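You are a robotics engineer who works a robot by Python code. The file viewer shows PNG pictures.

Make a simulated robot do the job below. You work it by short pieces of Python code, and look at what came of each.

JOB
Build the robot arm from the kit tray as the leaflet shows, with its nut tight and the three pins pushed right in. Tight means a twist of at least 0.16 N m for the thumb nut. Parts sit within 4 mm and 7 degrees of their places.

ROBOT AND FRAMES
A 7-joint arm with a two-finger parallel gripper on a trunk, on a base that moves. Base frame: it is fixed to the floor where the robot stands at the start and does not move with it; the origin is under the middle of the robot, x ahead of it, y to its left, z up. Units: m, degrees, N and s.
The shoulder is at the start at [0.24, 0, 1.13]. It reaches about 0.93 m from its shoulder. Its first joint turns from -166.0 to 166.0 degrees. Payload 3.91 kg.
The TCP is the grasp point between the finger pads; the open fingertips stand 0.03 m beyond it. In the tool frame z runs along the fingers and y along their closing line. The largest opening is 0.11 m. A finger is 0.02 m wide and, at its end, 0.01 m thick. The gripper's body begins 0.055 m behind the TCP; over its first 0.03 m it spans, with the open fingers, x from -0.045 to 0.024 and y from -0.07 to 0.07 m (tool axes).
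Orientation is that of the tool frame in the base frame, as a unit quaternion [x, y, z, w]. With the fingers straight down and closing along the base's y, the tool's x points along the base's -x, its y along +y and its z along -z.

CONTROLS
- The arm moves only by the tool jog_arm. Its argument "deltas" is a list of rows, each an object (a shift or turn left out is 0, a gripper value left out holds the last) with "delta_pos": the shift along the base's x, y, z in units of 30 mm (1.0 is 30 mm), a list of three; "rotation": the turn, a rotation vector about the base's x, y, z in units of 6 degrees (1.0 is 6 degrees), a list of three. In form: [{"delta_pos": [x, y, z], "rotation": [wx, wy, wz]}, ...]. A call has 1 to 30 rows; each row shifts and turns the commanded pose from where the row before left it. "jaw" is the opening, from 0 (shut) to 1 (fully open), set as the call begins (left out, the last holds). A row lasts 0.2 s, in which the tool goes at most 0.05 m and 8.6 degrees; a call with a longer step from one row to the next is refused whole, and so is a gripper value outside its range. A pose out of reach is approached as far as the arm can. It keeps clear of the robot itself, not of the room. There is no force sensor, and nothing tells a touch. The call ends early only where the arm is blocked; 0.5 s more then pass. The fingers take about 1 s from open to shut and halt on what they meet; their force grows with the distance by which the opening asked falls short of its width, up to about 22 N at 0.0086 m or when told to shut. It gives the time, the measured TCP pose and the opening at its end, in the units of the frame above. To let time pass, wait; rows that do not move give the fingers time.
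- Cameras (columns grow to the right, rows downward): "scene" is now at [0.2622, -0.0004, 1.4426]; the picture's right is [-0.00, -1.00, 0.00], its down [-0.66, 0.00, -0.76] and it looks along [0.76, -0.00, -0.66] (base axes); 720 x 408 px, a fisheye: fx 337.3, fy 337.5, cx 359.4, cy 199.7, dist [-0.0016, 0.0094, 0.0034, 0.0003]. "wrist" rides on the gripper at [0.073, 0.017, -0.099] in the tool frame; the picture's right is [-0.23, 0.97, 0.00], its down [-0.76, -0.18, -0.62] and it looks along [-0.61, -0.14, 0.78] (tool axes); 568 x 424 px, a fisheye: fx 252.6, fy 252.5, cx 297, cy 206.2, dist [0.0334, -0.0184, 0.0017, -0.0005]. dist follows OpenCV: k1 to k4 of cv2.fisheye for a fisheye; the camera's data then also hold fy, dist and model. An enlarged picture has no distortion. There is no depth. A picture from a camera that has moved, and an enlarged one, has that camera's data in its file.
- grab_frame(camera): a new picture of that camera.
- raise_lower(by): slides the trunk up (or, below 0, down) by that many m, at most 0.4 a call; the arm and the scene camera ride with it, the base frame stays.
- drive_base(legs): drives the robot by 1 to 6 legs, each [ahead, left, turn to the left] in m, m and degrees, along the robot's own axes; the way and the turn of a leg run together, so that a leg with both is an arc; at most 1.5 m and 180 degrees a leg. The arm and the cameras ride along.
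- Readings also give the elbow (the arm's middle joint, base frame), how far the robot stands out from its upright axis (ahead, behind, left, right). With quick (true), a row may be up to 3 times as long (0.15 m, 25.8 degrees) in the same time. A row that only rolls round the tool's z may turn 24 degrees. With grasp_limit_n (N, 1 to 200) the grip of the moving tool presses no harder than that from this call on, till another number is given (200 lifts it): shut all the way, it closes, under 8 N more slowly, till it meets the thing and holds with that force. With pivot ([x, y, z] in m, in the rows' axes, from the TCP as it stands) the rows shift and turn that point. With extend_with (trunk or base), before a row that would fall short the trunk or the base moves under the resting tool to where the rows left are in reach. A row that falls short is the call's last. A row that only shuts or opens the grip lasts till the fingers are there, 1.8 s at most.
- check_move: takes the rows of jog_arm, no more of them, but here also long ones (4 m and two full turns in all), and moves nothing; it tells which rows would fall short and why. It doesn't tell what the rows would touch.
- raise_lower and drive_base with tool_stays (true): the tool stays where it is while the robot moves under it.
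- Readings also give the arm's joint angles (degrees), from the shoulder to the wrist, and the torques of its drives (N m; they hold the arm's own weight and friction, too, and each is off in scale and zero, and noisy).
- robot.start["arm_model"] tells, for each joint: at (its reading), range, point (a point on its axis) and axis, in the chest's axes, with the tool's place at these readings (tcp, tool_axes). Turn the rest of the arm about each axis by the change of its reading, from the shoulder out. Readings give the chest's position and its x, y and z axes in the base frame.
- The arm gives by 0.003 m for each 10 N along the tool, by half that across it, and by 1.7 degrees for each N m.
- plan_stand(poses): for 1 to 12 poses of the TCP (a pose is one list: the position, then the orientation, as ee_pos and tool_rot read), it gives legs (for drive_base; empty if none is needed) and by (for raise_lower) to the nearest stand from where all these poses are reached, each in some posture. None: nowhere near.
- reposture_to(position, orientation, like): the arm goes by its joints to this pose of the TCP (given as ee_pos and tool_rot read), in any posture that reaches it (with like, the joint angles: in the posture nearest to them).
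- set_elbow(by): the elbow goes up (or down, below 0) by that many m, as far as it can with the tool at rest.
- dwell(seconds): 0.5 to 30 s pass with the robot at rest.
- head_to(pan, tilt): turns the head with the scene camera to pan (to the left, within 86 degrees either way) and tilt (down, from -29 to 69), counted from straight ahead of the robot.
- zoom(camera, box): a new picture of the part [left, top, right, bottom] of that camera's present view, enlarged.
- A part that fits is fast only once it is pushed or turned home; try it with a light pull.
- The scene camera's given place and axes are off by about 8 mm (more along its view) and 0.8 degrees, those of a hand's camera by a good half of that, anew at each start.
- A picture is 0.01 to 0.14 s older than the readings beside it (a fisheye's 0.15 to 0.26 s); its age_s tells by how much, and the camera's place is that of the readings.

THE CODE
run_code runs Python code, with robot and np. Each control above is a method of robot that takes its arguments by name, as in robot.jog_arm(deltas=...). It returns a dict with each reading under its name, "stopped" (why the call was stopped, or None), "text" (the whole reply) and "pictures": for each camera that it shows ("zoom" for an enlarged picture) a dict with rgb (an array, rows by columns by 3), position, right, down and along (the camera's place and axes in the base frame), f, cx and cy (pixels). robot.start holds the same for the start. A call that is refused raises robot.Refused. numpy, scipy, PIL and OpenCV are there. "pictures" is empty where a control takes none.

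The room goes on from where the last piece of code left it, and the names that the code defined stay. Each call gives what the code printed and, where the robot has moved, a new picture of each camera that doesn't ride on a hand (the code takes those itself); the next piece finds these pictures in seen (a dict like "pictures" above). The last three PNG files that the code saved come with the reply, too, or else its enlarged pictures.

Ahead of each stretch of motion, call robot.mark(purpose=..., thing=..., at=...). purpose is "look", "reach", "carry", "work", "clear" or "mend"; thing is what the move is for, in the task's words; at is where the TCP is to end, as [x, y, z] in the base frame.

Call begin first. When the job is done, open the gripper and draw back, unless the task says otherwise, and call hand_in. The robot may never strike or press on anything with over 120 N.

Request:
begin()

```text
The code runs in /workdir/runs/start0.
clock: 0.0
ee_pos: [0.4451, 0.226, 1.0757]
tool_rot: [0.0, 1.0, 0.0, 0.0]
width: 0.1099
joint angles: [-113.9, 93.4, 62.8, 134.9, 67.7, 106.3, 154.9]
joint torques: [-0.58, 12.26, -6.29, -2.84, -0.02, -0.01, -0.04]
elbow: [0.1255, 0.3406, 1.1674]
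trunk travel left (down, up): [-0.645, 0.038]
robot x, y, heading: [-0.0006, 0.0015, 0.1]
stands out: [0.495, 0.34, 0.411, 0.34]
chest position: [0.1405, 0.0004, 1.1281]
chest axes: [[1.0, 0.0, 0.0], [0.0, 1.0, 0.0], [0.0, 0.0, 1.0]]
head pan, tilt: [-0.3, 41.0]
at 0 s; pictures: scene
```

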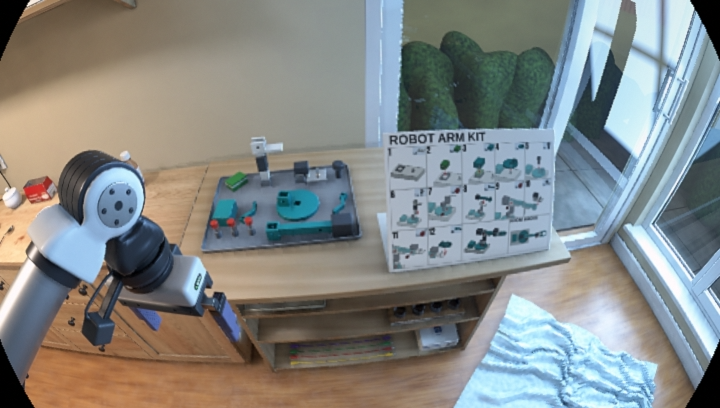

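```python
import numpy as np, cv2, json
from PIL import Image
print(robot.start.keys())
print({k:v for k,v in robot.start['pictures']['scene'].items() if k!='rgb'})
print(robot.start['arm_model'])
def save(pic,name):
    Image.fromarray(pic['rgb']).save(name)
a=robot.zoom(camera='scene',box=[380,120,565,280]); print(a['text']); save(a['pictures']['zoom'],'leaf.png')
b=robot.zoom(camera='scene',box=[190,125,375,260]); save(b['pictures']['zoom'],'tray.png')
print({k:v for k,v in b['pictures']['zoom'].items() if k!='rgb'}, b['pictures']['zoom']['rgb'].shape)
```

```text
dict_keys(['stopped', 'text', 'clock', 'ee_pos', 'tool_rot', 'width', 'joint angles', 'joint torques', 'elbow', 'trunk travel left (down, up)', 'robot x, y, heading', 'stands out', 'chest position', 'chest axes', 'head pan, tilt', 'pictures', 'arm_model'])
{'position': array([ 2.6220e-01, -4.0000e-04,  1.4426e+00]), 'right': array([-0.0045, -1.    ,  0.    ]), 'down': array([-0.6555,  0.003 , -0.7552]), 'along': array([ 0.7552, -0.0034, -0.6555]), 'f': 337.3, 'cx': 359.4, 'cy': 199.7, 'fy': 337.5, 'dist': array([-0.0016,  0.0094,  0.0034,  0.0003]), 'model': 'fisheye', 'age_s': 0.245}
{'at': [-113.88, 93.41, 62.78, 134.93, 67.67, 106.33, 154.88], 'range': [[-164.0, 164.0], [-66.0, 124.0], [-147.0, 147.0], [2.0, 147.0], [-164.0, 164.0], [-115.0, 115.0], [-172.0, 172.0]], 'point': [[0.1, 0.0, 0.1], [0.1, 0.0, 0.0], [0.0564, 0.0986, 0.0064], [-0.0164, 0.3404, 0.0376], [0.0941, 0.3246, 0.0828], [0.3068, 0.2249, 0.1516], [0.3068, 0.2249, 0.0816]], 'axis': [[0.0, 0.0, -1.0], [0.9144, 0.4049, 0.0], [-0.4042, 0.9127, 0.0596], [0.3967, 0.2336, -0.8877], [0.8689, -0.4074, 0.2811], [0.4245, 0.9054, 0.0], [0.0, -0.0001, -1.0]], 'slides': [False, False, False, False, False, False, False], 'tcp': [0.3068, 0.2249, -0.0534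], 'tool_axes': [[-1.0, 0.0, 0.0], [0.0, 1.0, -0.0001], [0.0, -0.0001, -1.0]]}
3.27 times; it has an f, cx and cy of its own
{'position': array([ 2.6220e-01, -4.0000e-04,  1.4426e+00]), 'right': array([-0.0045, -1.    ,  0.    ]), 'down': array([-0.6555,  0.003 , -0.7552]), 'along': array([ 0.7552, -0.0034, -0.6555]), 'f': 1187.6, 'cx': 664.2, 'cy': 389.0, 'age_s': 0.245} (720, 720, 3)
at 0 s; pictures: leaf.png, tray.png
```

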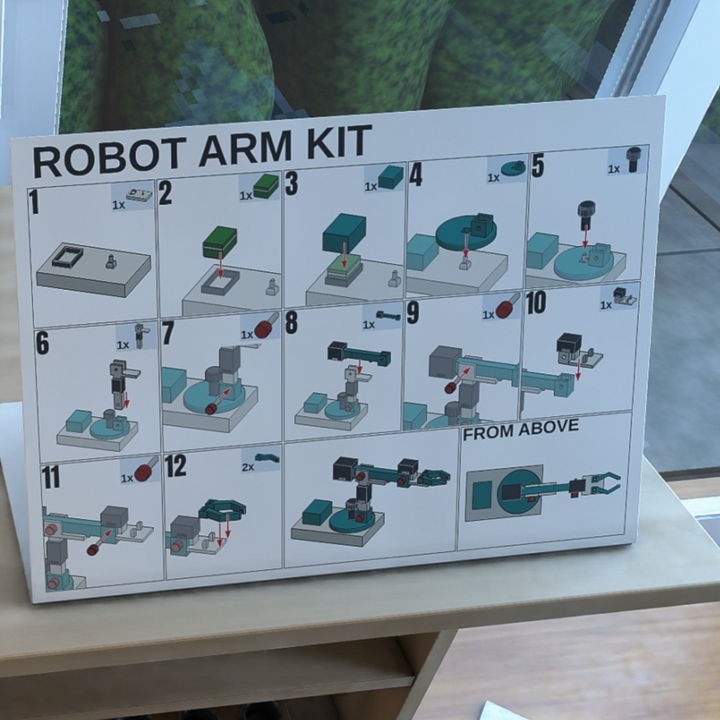

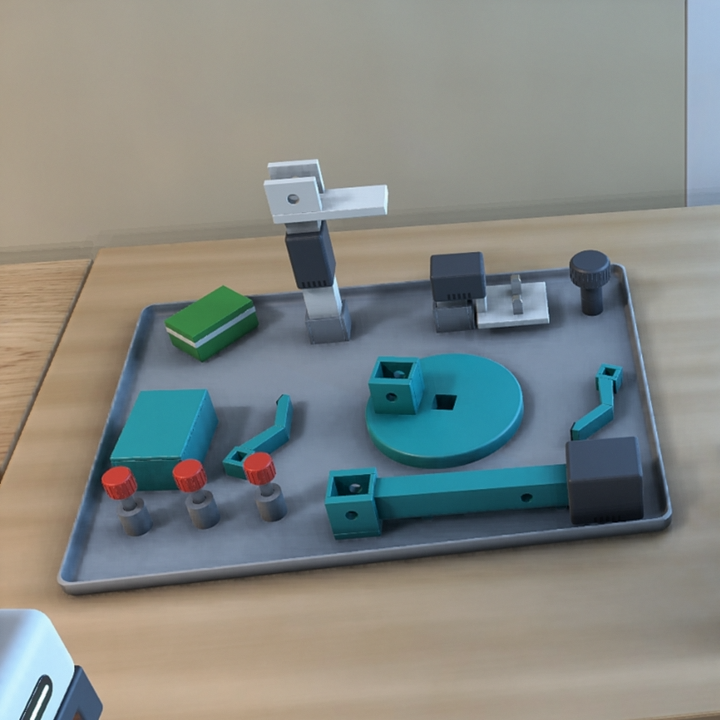

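```python
def Z(box,name,cam='scene'):
    r=robot.zoom(camera=cam,box=box); p=r['pictures']['zoom']; save(p,name); return p
Z([385,140,470,190],'l1.png');Z([460,135,555,185],'l2.png');Z([385,183,470,233],'l3.png')
```

```text
at 0 s; pictures: l1.png, l2.png, l3.png
```

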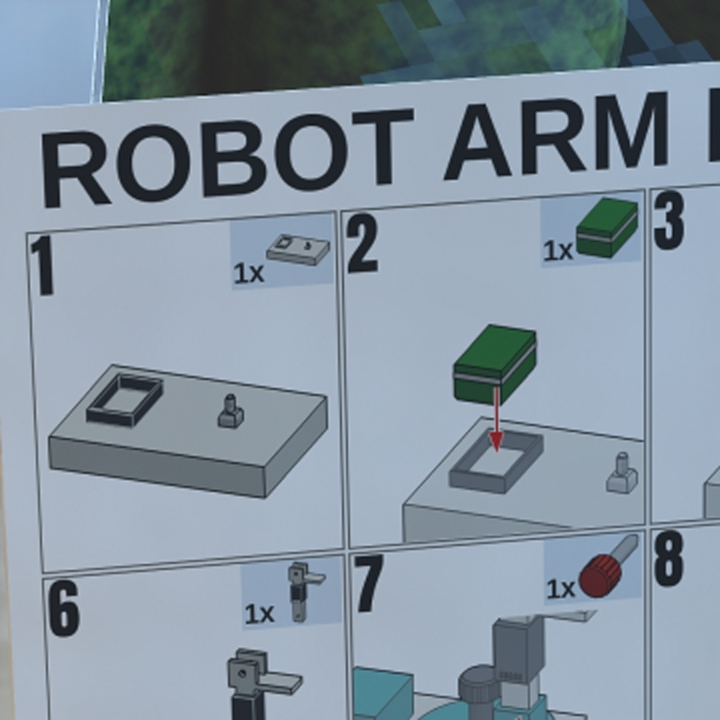

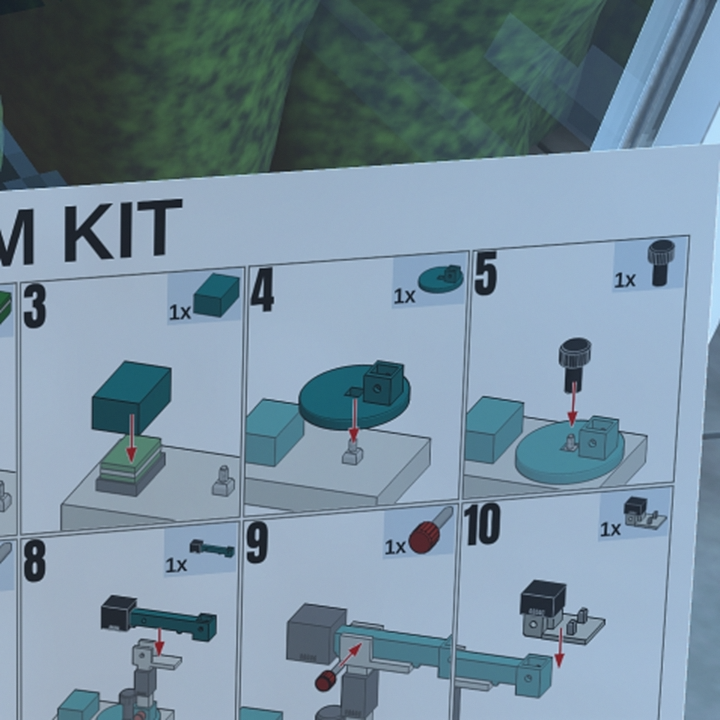

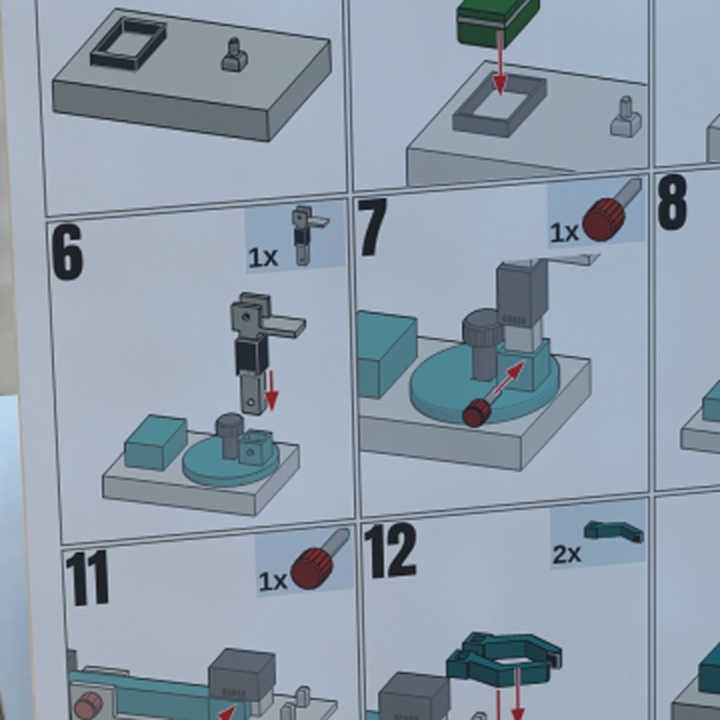

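```python
Z([460,175,555,225],'l4.png');Z([388,222,468,272],'l5.png');Z([458,215,553,265],'l6.png')
```

```text
at 0 s; pictures: l4.png, l5.png, l6.png
```

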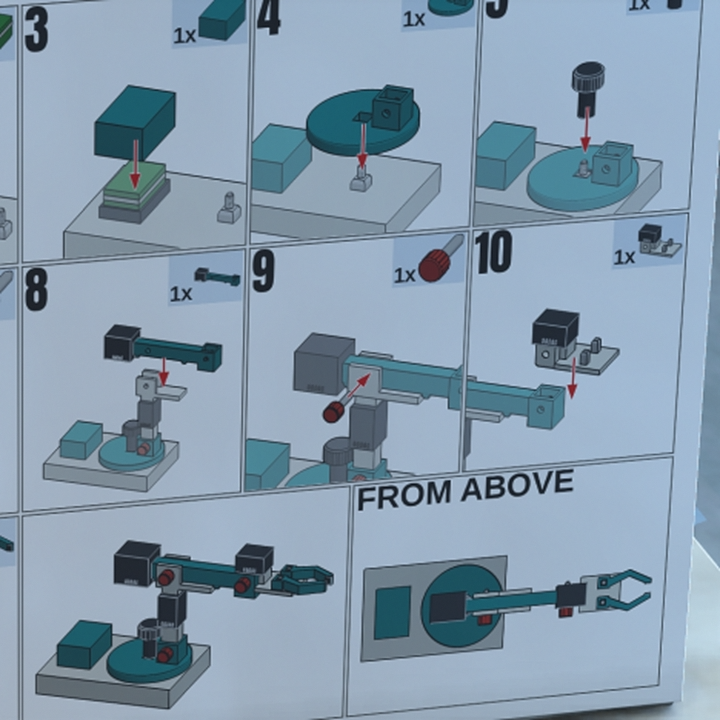

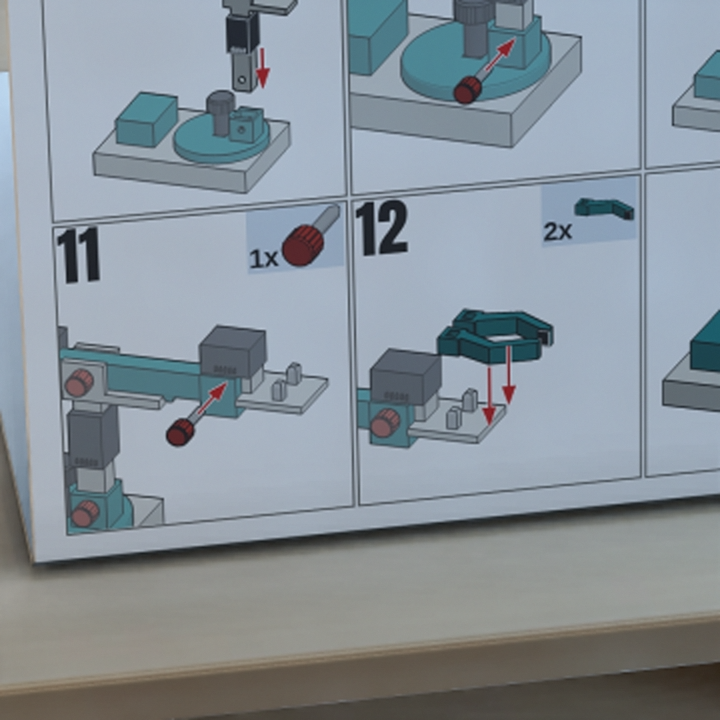

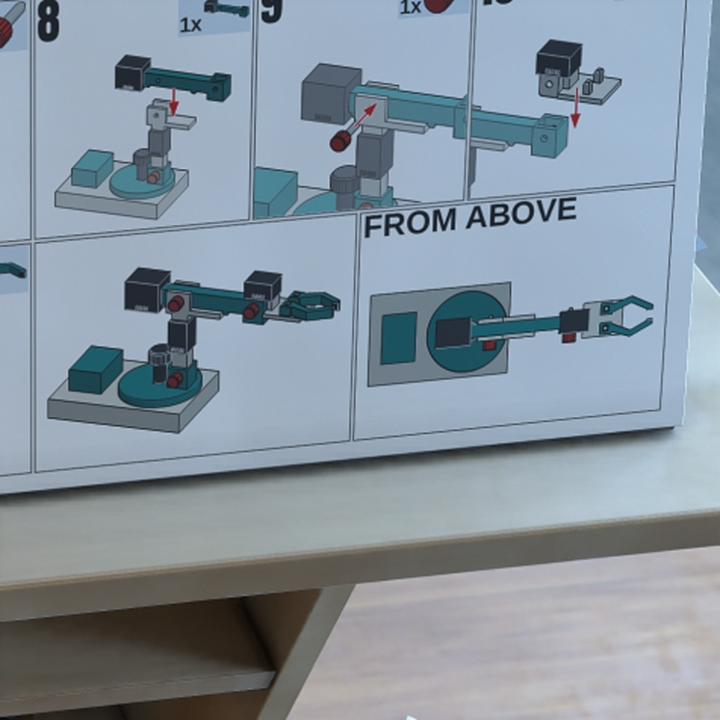

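```python
Z([0,100,240,340],'a.png')
w=robot.grab_frame(camera='wrist'); save(w['pictures']['wrist'],'w.png')
print({k:v for k,v in w['pictures']['wrist'].items() if k!='rgb'})
Z([330,120,590,380],'b.png')
```

```text
{'position': array([0.3741, 0.2416, 1.175 ]), 'right': array([ 2.272e-01,  9.739e-01, -4.000e-04]), 'down': array([ 0.7618, -0.1774,  0.623 ]), 'along': array([ 0.6067, -0.1418, -0.7822]), 'f': 252.6, 'cx': 297.0, 'cy': 206.2, 'fy': 252.5, 'dist': array([ 0.0334, -0.0184,  0.0017, -0.0005]), 'model': 'fisheye', 'age_s': 0.202}
at 0 s; pictures: a.png, w.png, b.png
```

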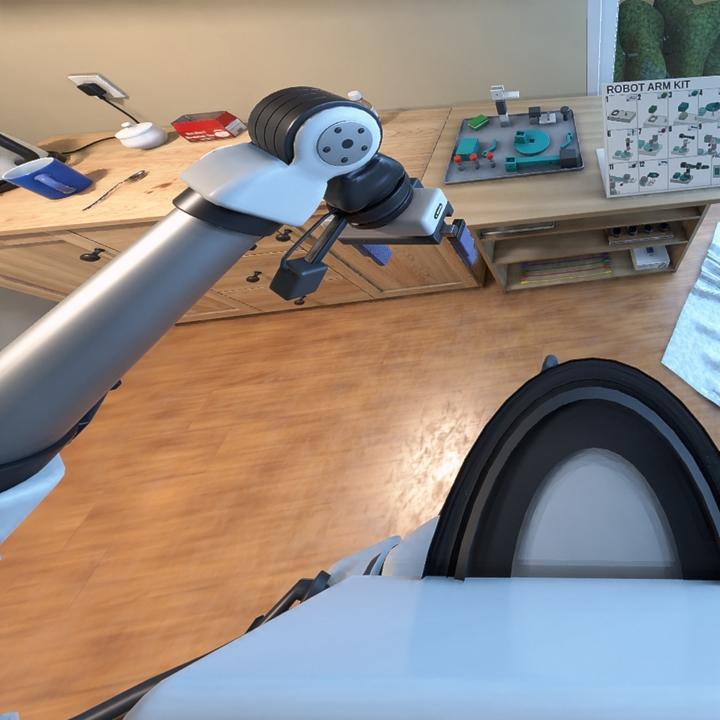

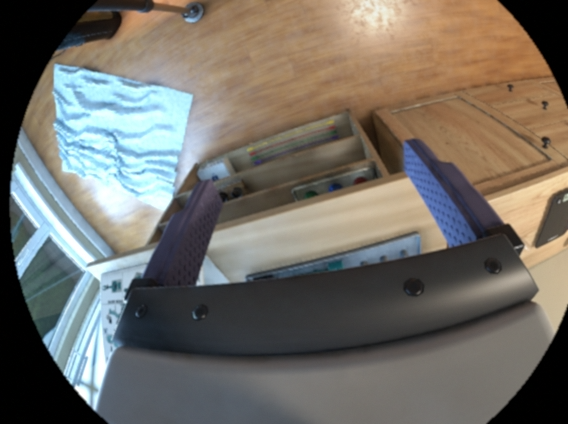

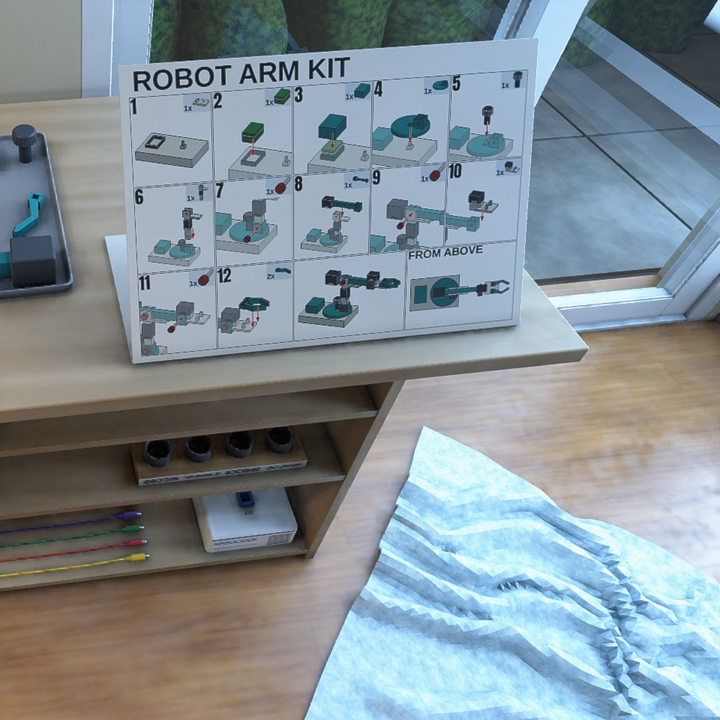

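```python
Z([440,130,568,280],'a.png','wrist')
Z([100,120,240,260],'b.png')
Z([200,250,480,400],'c.png')
```

```text
at 0 s; pictures: a.png, b.png, c.png
```

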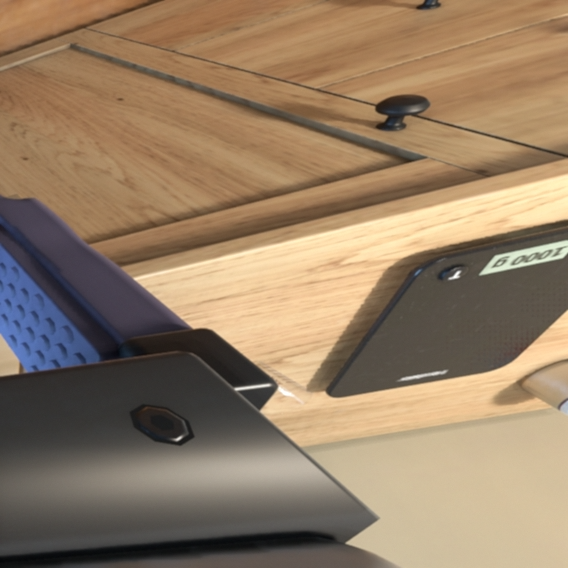

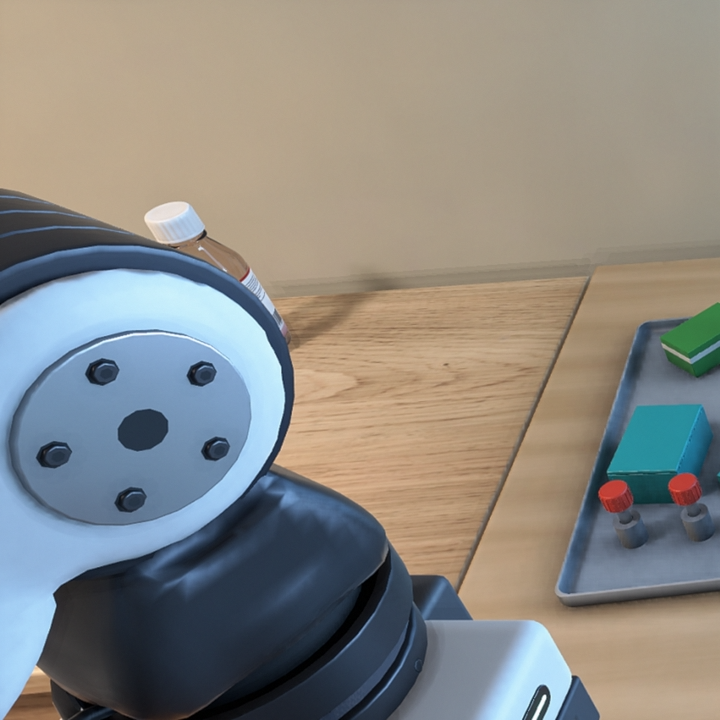

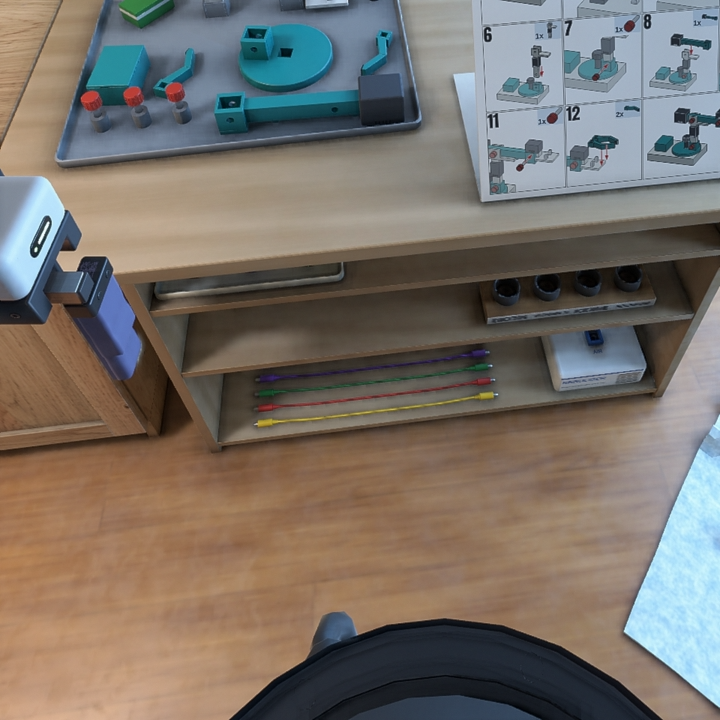

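```python
Z([180,100,400,260],'a.png','wrist')
Z([70,200,260,380],'b.png','wrist')
Z([230,210,440,310],'c.png','wrist')
```

```text
at 0 s; pictures: a.png, b.png, c.png
```

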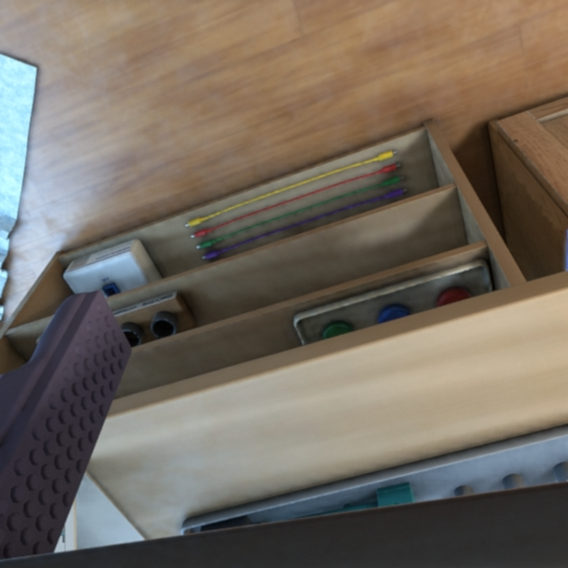

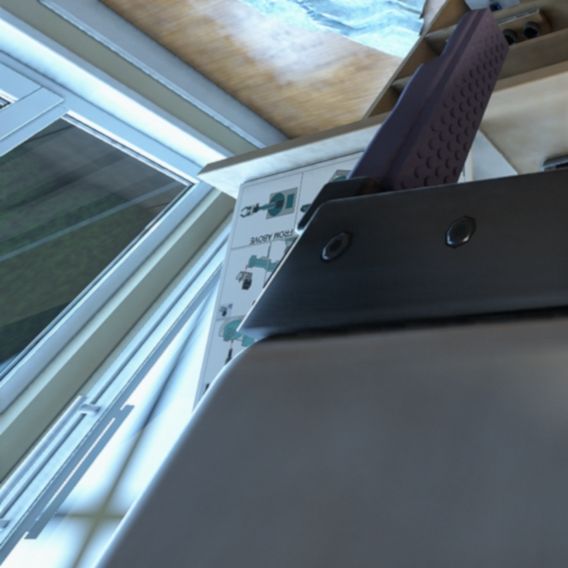

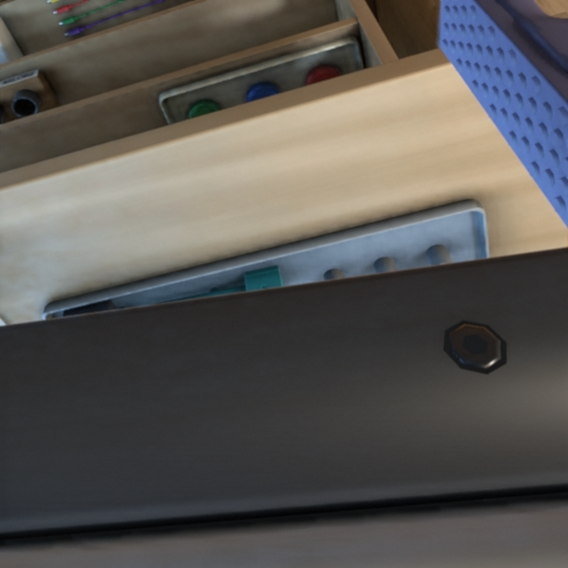

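```python
from scipy.spatial.transform import Rotation as Rot
from scipy.optimize import least_squares
def ray(p,u,v):
    if p.get('model')=='fisheye':
        x=(u-p['cx'])/p['f']; y=(v-p['cy'])/p['fy']; td=np.hypot(x,y); k=p['dist']; t=td
        for _ in range(20):
            t=td/(1+k[0]*t**2+k[1]*t**4+k[2]*t**6+k[3]*t**8)
        s=np.sin(t)/max(td,1e-9); d=np.array([x*s,y*s,np.cos(t)])
    else:
        d=np.array([(u-p['cx'])/p['f'],(v-p['cy'])/p['f'],1.])
    D=d[0]*np.array(p['right'])+d[1]*np.array(p['down'])+d[2]*np.array(p['along'])
    return np.array(p['position']),D/np.linalg.norm(D)
def proj(p,X):
    X=np.atleast_2d(np.array(X,float))-p['position']
    c=np.stack([X@p['right'],X@p['down'],X@p['along']],1)
    if p.get('model')=='fisheye':
        r=np.hypot(c[:,0],c[:,1]); t=np.arctan2(r,c[:,2]); k=p['dist']
        td=t*(1+k[0]*t**2+k[1]*t**4+k[2]*t**6+k[3]*t**8); s=td/np.maximum(r,1e-9)
        return np.stack([p['cx']+p['f']*c[:,0]*s,p['cy']+p['fy']*c[:,1]*s],1)
    return np.stack([p['cx']+p['f']*c[:,0]/c[:,2],p['cy']+p['f']*c[:,1]/c[:,2]],1)
def onz(p,u,v,z):
    o,d=ray(p,u,v); return o+d*(z-o[2])/d[2]
def tri(*obs):
    A=np.zeros((3,3));b=np.zeros(3);R=[]
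    for p,u,v in obs:
        o,d=ray(p,u,v);M=np.eye(3)-np.outer(d,d);A+=M;b+=M@o;R.append((o,M))
    X=np.linalg.solve(A,b); return X,[round(float(np.linalg.norm(M@(X-o))),4) for o,M in R]
np.set_printoptions(precision=4,suppress=True,linewidth=150)
S0=robot.start['pictures']['scene']; W0=w['pictures']['wrist']
T0=b['pictures']['zoom']
Wc=Z([230,210,440,310],'c.png','wrist')
print(tri((T0,62,588),(Wc,482,203)))
print(tri((T0,669,527),(Wc,45,306)))
for uv in [(219,303),(569,261),(208,163),(380,148),(389,272),(548,250),(377,214)]:
    print(uv,onz(S0,*uv,0.85))
```

```text
(array([0.8038, 0.4234, 0.7942]), [0.0053, 0.0053])
(array([ 0.8525, -0.0053,  0.8008]), [0.0032, 0.0032])
(219, 303) [0.6119 0.2961 0.85  ]
(569, 261) [ 0.7078 -0.529   0.85  ]
(208, 163) [1.134  0.5012 0.85  ]
(380, 148) [ 1.204  -0.0724  0.85  ]
(389, 272) [ 0.7042 -0.0669  0.85  ]
(548, 250) [ 0.7485 -0.4803  0.85  ]
(377, 214) [ 0.8889 -0.0483  0.85  ]
at 0 s; pictures: c.png
```

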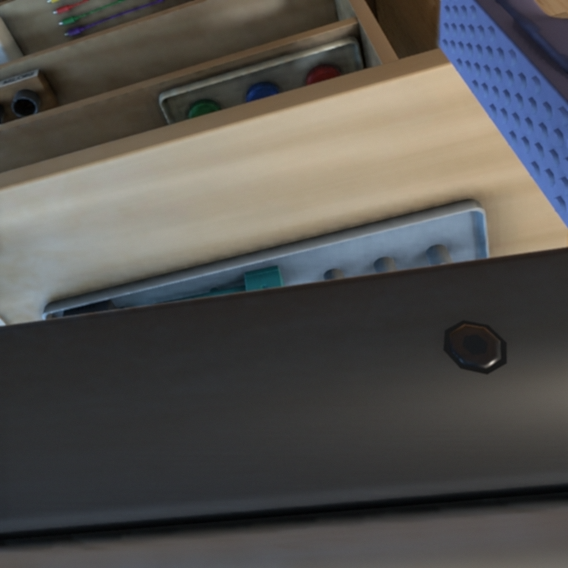

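```python
robot.mark(purpose='look',thing='base plate',at=[0.4451,0.226,1.0757])
r=robot.head_to(pan=55,tilt=30); print(r['text'])
```

```text
clock: 1.6
ee_pos: [0.4451, 0.226, 1.0757]
tool_rot: [0.0, 1.0, 0.0, 0.0]
width: 0.1099
joint angles: [-113.9, 93.4, 62.8, 134.9, 67.7, 106.3, 154.9]
joint torques: [-0.79, 12.46, -6.0, -2.48, 0.0, -0.01, -0.02]
elbow: [0.1255, 0.3406, 1.1674]
trunk travel left (down, up): [-0.645, 0.038]
robot x, y, heading: [-0.0006, 0.0015, 0.1]
stands out: [0.495, 0.34, 0.411, 0.34]
chest position: [0.1405, 0.0004, 1.1281]
chest axes: [[1.0, 0.0, 0.0], [0.0, 1.0, 0.0], [0.0, 0.0, 1.0]]
head pan, tilt: [54.9, 30.0]
at 2 s; pictures: scene
```

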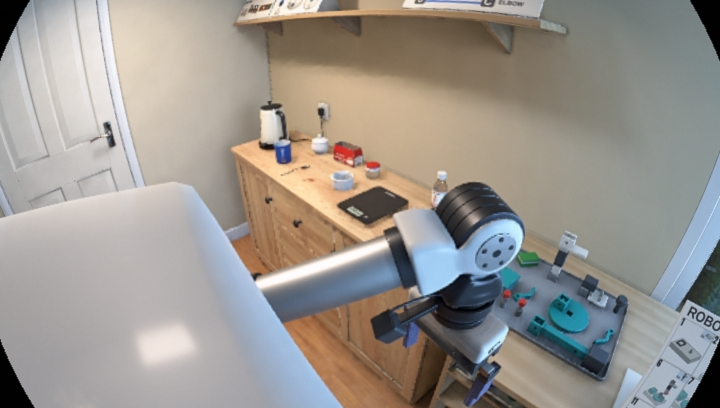

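```python
S1=seen['scene']
Z([230,90,470,240],'a.png');Z([230,0,570,60],'b.png');Z([480,210,680,400],'c.png')
```

```text
at 2 s; pictures: a.png, b.png, c.png
```

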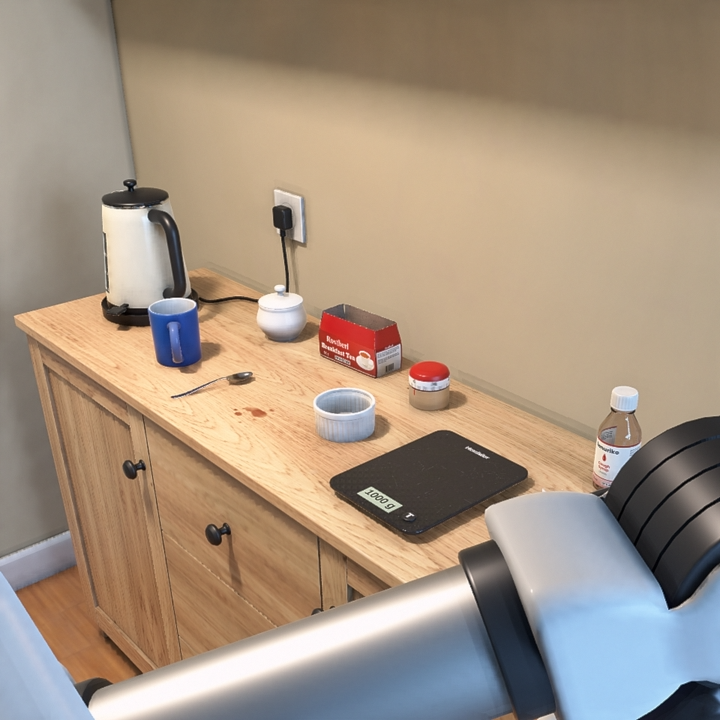

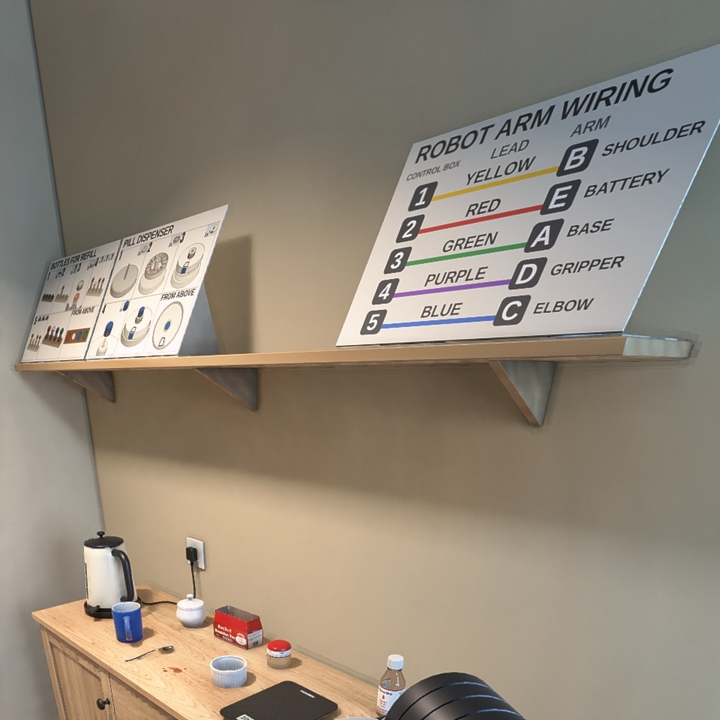

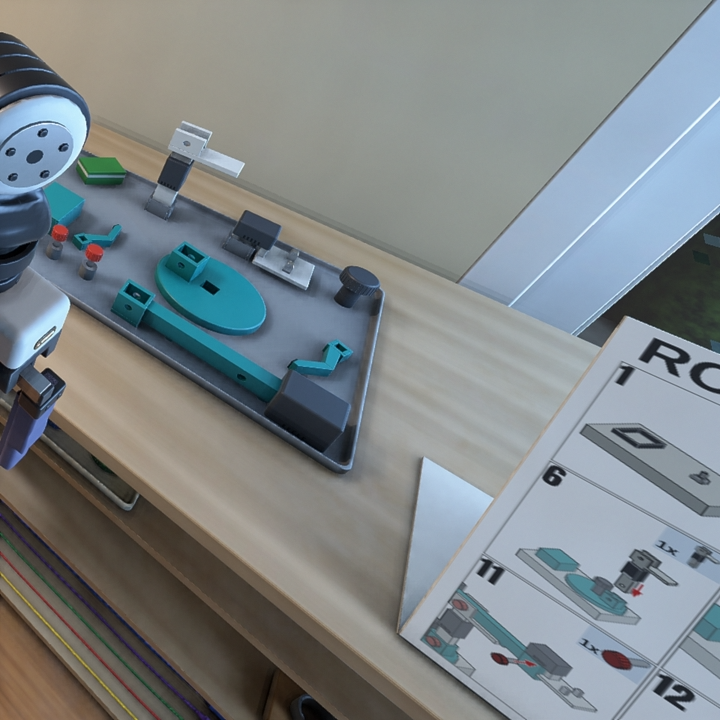

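```python
robot.mark(purpose='look',thing='base plate and kit tray',at=[0.66,0.42,1.0757])
r=robot.head_to(pan=-18,tilt=46)
r=robot.drive_base(legs=[[0.25,0.13,6.6]]); print(r['text'])
```

```text
clock: 5.7
ee_pos: [0.6547, 0.4156, 1.0763]
tool_rot: [-0.059, 0.998, 0.0, 0.0]
width: 0.1099
joint angles: [-113.9, 93.4, 62.8, 134.9, 67.7, 106.3, 154.9]
joint torques: [-0.49, 12.31, -6.13, -2.77, 0.0, -0.02, 0.0]
elbow: [0.3194, 0.4925, 1.1691]
trunk travel left (down, up): [-0.645, 0.038]
robot x, y, heading: [0.2376, 0.1401, 6.7]
stands out: [0.495, 0.34, 0.411, 0.34]
chest position: [0.3756, 0.1574, 1.1294]
chest axes: [[0.993, 0.1184, -0.0003], [-0.1184, 0.993, -0.0001], [0.0003, 0.0001, 1.0]]
head pan, tilt: [-18.0, 45.9]
at 6 s; pictures: scene
```

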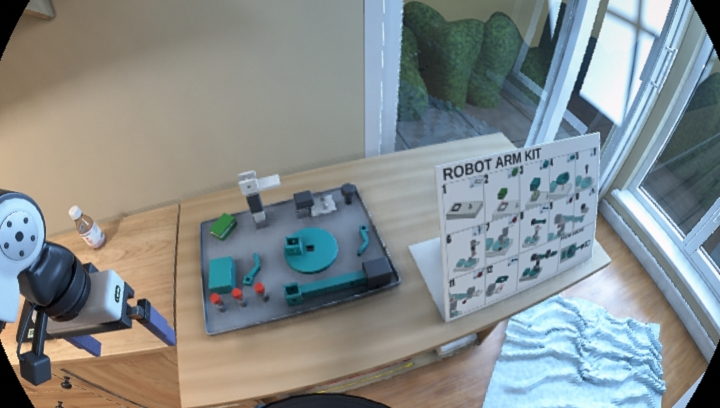

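```python
S2=seen['scene']
T2=Z([190,150,410,350],'tray2.png')
T2l=Z([195,165,315,335],'a.png')
T2r=Z([285,175,405,315],'b.png')
robot.mark(purpose='look',thing='base plate',at=[0.6547,0.4156,1.0763])
r=robot.head_to(pan=-86,tilt=30); print(r['text'])
```

```text
clock: 7.5
ee_pos: [0.6549, 0.4158, 1.0765]
tool_rot: [-0.059, 0.998, 0.0, 0.0]
width: 0.1099
joint angles: [-113.9, 93.4, 62.8, 134.9, 67.7, 106.3, 154.9]
joint torques: [-0.77, 12.26, -6.29, -2.75, -0.03, -0.02, 0.0]
elbow: [0.3207, 0.4927, 1.1675]
trunk travel left (down, up): [-0.645, 0.038]
robot x, y, heading: [0.2381, 0.1404, 6.7]
stands out: [0.495, 0.34, 0.411, 0.34]
chest position: [0.3758, 0.1576, 1.1295]
chest axes: [[0.993, 0.1184, 0.0], [-0.1184, 0.993, 0.0], [0.0, 0.0, 1.0]]
head pan, tilt: [-85.9, 30.1]
at 8 s; pictures: scene, tray2.png, a.png, b.png
```

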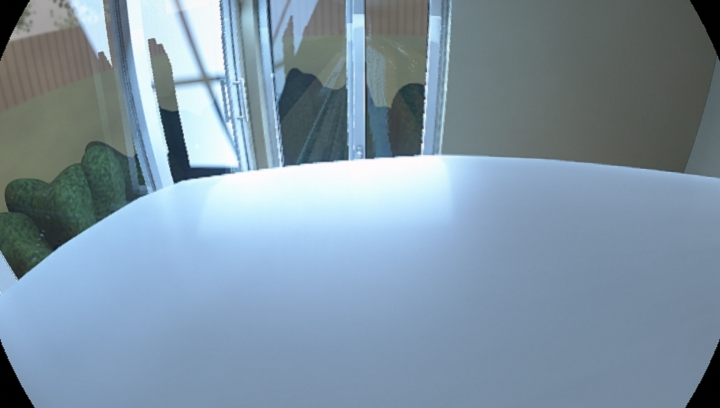

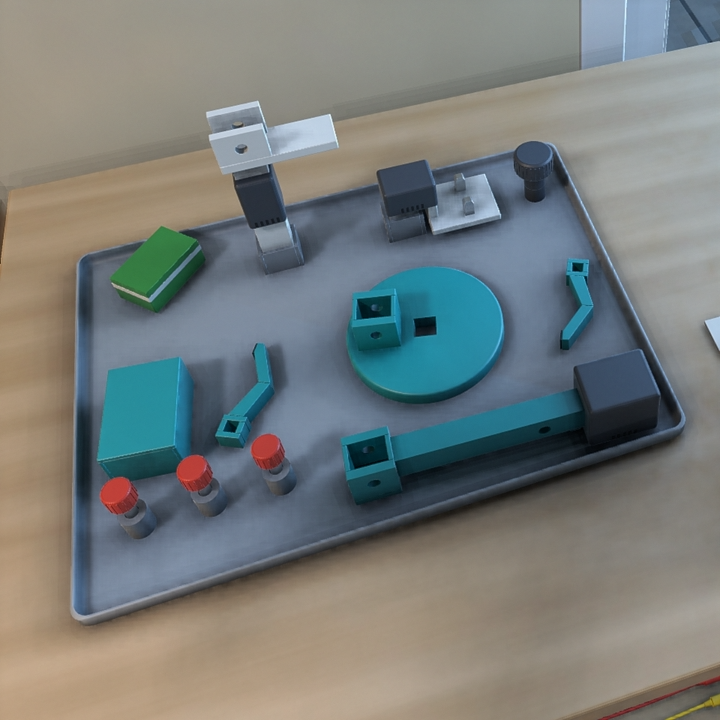

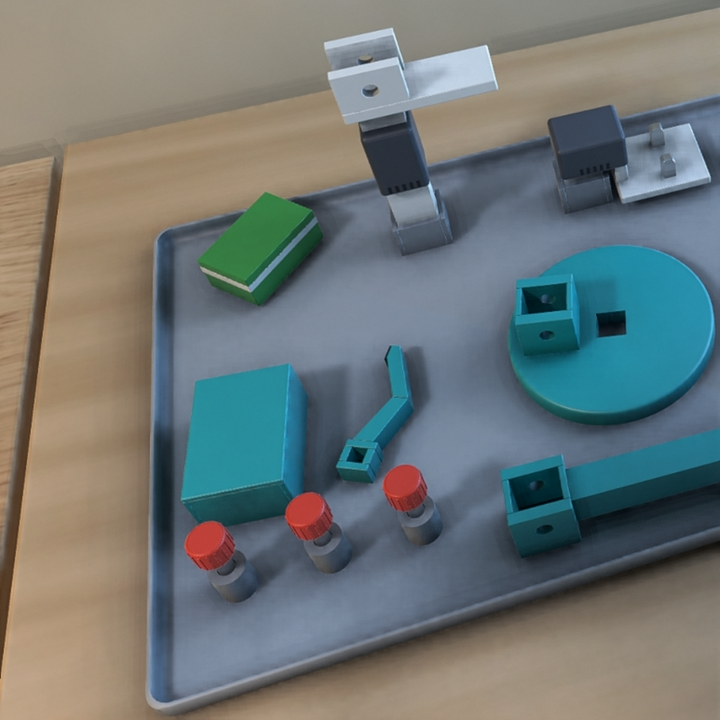

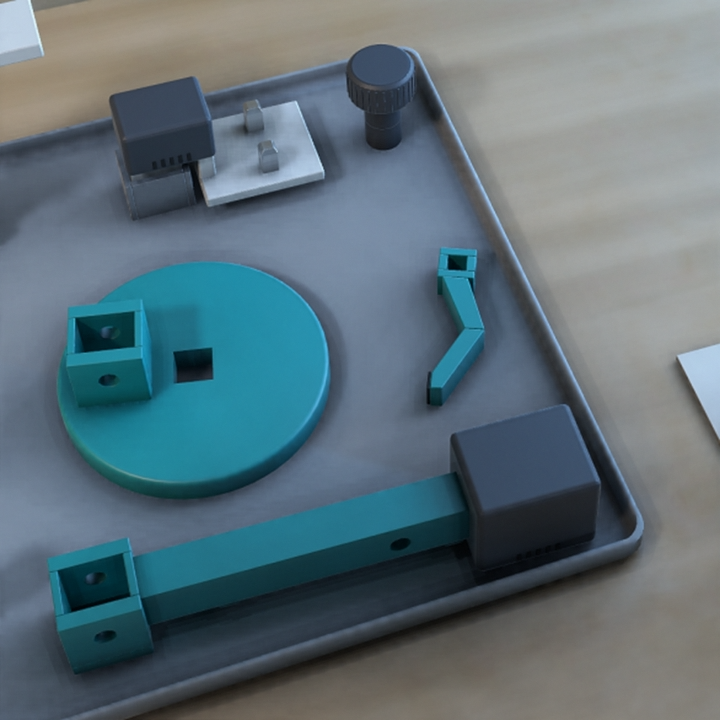

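```python
S3=seen['scene']
def W(name='w.png'):
    p=robot.grab_frame(camera='wrist')['pictures']['wrist']; save(p,name); return p
W1=W()
Z([520,50,720,250],'a.png')
```

```text
at 8 s; pictures: w.png, a.png
```

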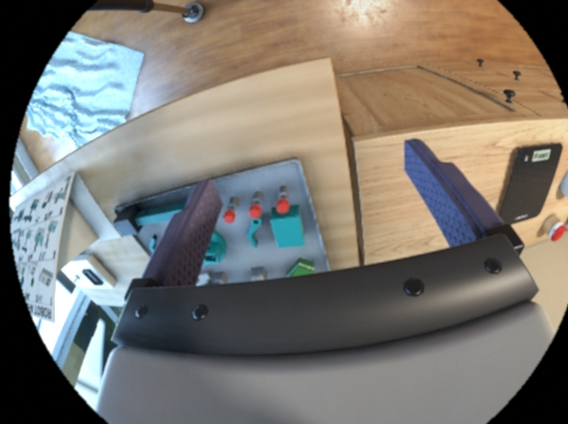

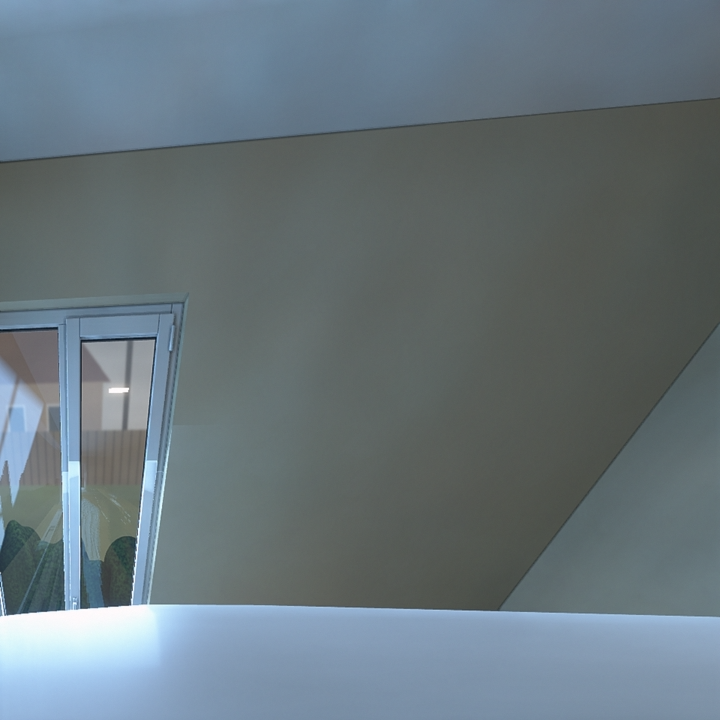

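```python
Wb=Z([45,230,135,320],'a.png','wrist')
Wb2=Z([10,170,190,350],'b.png','wrist')
Wt=Z([195,150,335,290],'c.png','wrist')
print(onz(W1,90,275,0.82))
```

```text
[ 1.0782 -0.3258  0.82  ]
at 8 s; pictures: a.png, b.png, c.png
```

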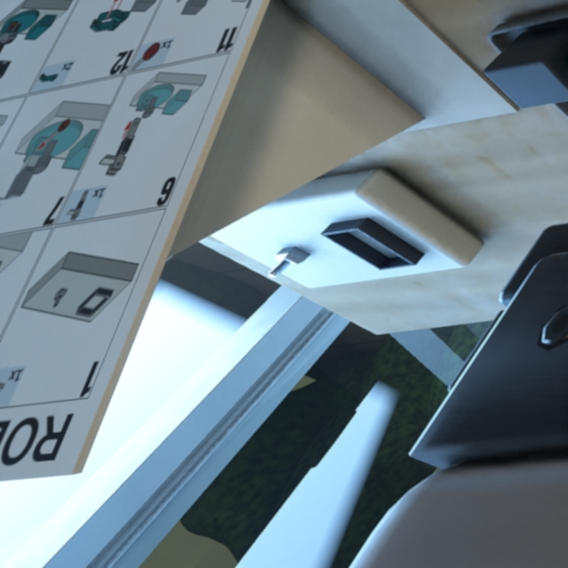

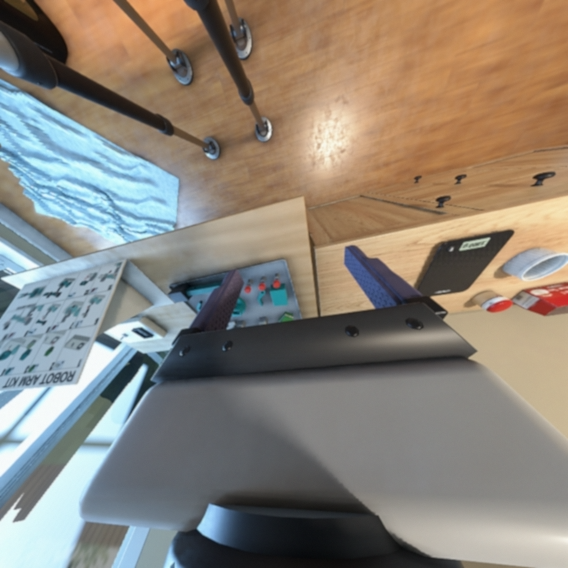

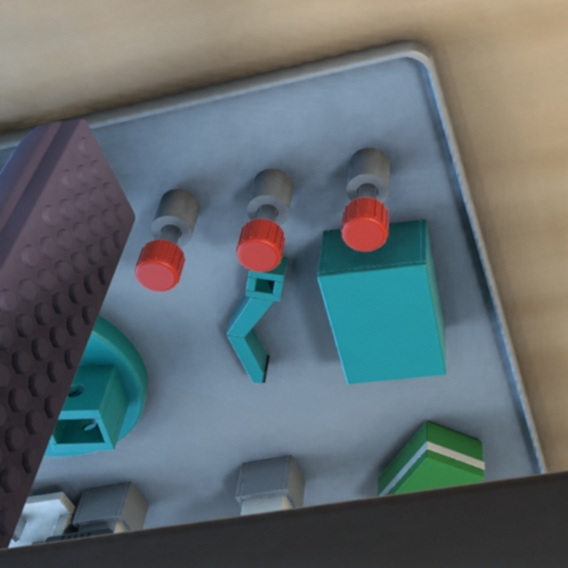

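```python
L0=a['pictures']['zoom']
for n,p0,p2 in [('bl',(31,603),(446,321)),('br',(637,543),(591,258)),('tl',(11,138),(436,165)),('tr',(666,96),(599,132))]:
    print(n,tri((L0,*p0),(S2,*p2)))
print('stand',tri((S0,377,214),(S2,409,245)), tri((S2,409,245),(Wb,424,118)))
print('tl',tri((L0,11,138),(S2,436,165),(Wb,80,473)))
for n,p0,p2 in [('FL',(62,588),(77,619)),('FR',(669,527),(682,428)),('BL',(147,307),(80,259)),('BR',(622,266),(553,145)),('nut',(589,260),(533,153)),('colhole',(293,198),(241,149)),('pin1',(118,477),(117,492)),('pin3',(258,462),(267,447)),('armhole',(527,497),(545,429))]:
    print(n,tri((T0,*p0),(T2,*p2)))
for n,uv in [('plate near-left top',(357,192)),('far-left top',(465,265)),('far right',(310,288)),('near right?',(205,238)),('stud',(293,257))]:
    print(n,onz(Wb,*uv,0.825))
print('counter back right',tri((S2,501,132),(Wb,377,334)))
print('counter front right',tri((S0,570,259),(S2,611,260)))
print('counter front left',onz(W1,331,58,0.795),onz(S0,219,300,0.795), 'back left',tri((T0,97,247),(T2,8,190)))
```

```text
bl (array([ 0.7082, -0.068 ,  0.8415]), [0.0004, 0.0004])
br (array([ 0.7506, -0.4867,  0.846 ]), [0.0025, 0.0025])
tl (array([ 0.8591, -0.0511,  1.1026]), [0.0, 0.0])
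tr (array([ 0.9076, -0.4754,  1.1045]), [0.0001, 0.0001])
stand (array([ 0.9023, -0.0494,  0.8376]), [0.0002, 0.0002]) (array([ 0.8632, -0.0353,  0.8819]), [0.0075, 0.0075])
tl (array([ 0.8747, -0.0553,  1.0901]), [0.0041, 0.0037, 0.0025])
FL (array([0.758 , 0.3876, 0.8431]), [0.0016, 0.0016])
FR (array([ 0.8151, -0.0053,  0.8362]), [0.0012, 0.0012])
BL (array([1.0393, 0.4212, 0.857 ]), [0.0029, 0.0029])
BR (array([1.0974, 0.0333, 0.8552]), [0.0019, 0.0019])
nut (array([1.0522, 0.058 , 0.8929]), [0.002, 0.002])
colhole (array([1.0039, 0.2677, 0.9815]), [0.0025, 0.0025])
pin1 (array([0.8097, 0.3548, 0.892 ]), [0.002, 0.002])
pin3 (array([0.8226, 0.2666, 0.8924]), [0.0018, 0.0018])
armhole (array([0.8186, 0.091 , 0.8622]), [0.0018, 0.0018])
plate near-left top [ 0.9968 -0.2595  0.825 ]
far-left top [ 1.1339 -0.2457  0.825 ]
far right [ 1.1613 -0.4605  0.825 ]
near right? [ 1.0531 -0.4833  0.825 ]
stud [ 1.0975 -0.4226  0.825 ]
counter back right (array([ 1.3297, -0.5391,  0.799 ]), [0.0003, 0.0003])
counter front right (array([ 0.7265, -0.5505,  0.8369]), [0.0028, 0.0028])
counter front left [0.6196 0.4685 0.795 ] [0.6526 0.3258 0.795 ] back left (array([1.1348, 0.4962, 0.8518]), [0.0016, 0.0016])
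at 8 s; pictures: none, as the robot has not moved
```

```python
for z in (0.83,0.84):
  print(z)
  for n,uv in [('plate near-left bottom',(378,170)),('far-left bottom',(483,243)),('gusset foot',(424,118)),('foot corner',(520,108)),('counter BR',(377,334))]:
    print(n,onz(Wb,*uv,z))
  for n,uv in [('plate near-left top',(357,192)),('far-left top',(465,265)),('far right',(310,288)),('near right?',(205,238)),('stud',(291,262))]:
    print(n,onz(Wb,*uv,z+0.022))
im=cv2.resize(Wb['rgb'][130:340,180:520],None,fx=3,fy=3,interpolation=cv2.INTER_CUBIC); Image.fromarray(im).save('a.png')
```

```text
0.83
plate near-left bottom [ 0.9621 -0.2039  0.83  ]
far-left bottom [ 1.0873 -0.1876  0.83  ]
gusset foot [ 0.9015 -0.1109  0.83  ]
foot corner [ 0.899  -0.0219  0.83  ]
counter BR [ 1.2687 -0.4603  0.83  ]
plate near-left top [ 0.9648 -0.2069  0.852 ]
far-left top [ 1.0914 -0.1942  0.852 ]
far right [ 1.1166 -0.3925  0.852 ]
near right? [ 1.0167 -0.4135  0.852 ]
stud [ 1.0662 -0.3676  0.852 ]
0.84
plate near-left bottom [ 0.9511 -0.1858  0.84  ]
far-left bottom [ 1.0726 -0.1699  0.84  ]
gusset foot [ 0.8922 -0.0954  0.84  ]
foot corner [ 0.8898 -0.009   0.84  ]
counter BR [ 1.2488 -0.4347  0.84  ]
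plate near-left top [ 0.953  -0.1875  0.862 ]
far-left top [ 1.0756 -0.1751  0.862 ]
far right [ 1.1001 -0.3673  0.862 ]
near right? [ 1.0032 -0.3876  0.862 ]
stud [ 1.0512 -0.3432  0.862 ]
at 8 s; pictures: a.png
```

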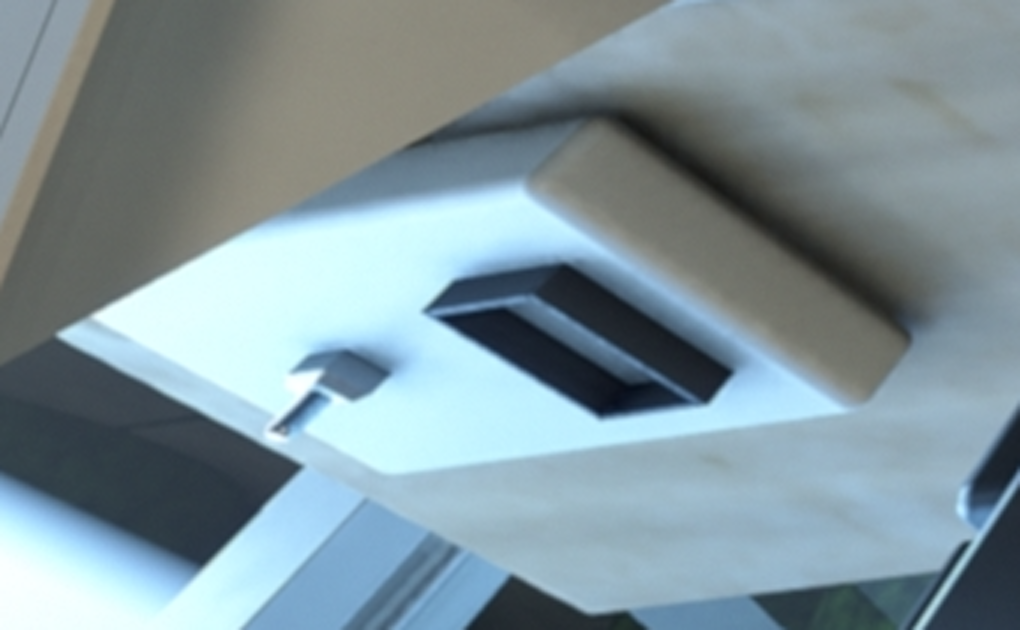

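```python
robot.mark(purpose='look',thing='kit tray',at=[0.6549,0.4158,1.0765])
r=robot.head_to(pan=12,tilt=50)
for uv in [(513,295),(657,365),(455,408)]: print('rug',onz(S0,*uv,0))
for uv in [(510,318),(555,295),(484,408),(662,345)]: print('rug',onz(S2,*uv,0))
print(robot.check_move(deltas=[{'delta_pos':[10,-1,0]}]))
```

```text
rug [ 1.1486 -0.8204  0.    ]
rug [ 0.5641 -1.5994  0.    ]
rug [ 0.5892 -0.4032  0.    ]
rug [ 0.9382 -0.6841  0.    ]
rug [ 0.9772 -0.9957  0.    ]
rug [ 0.5709 -0.4018  0.    ]
rug [ 0.444  -1.5427  0.    ]
{'stopped': None, 'text': 'every row is in reach', 'every row is in reach': '', 'pictures': {}}
at 10 s; pictures: scene
```

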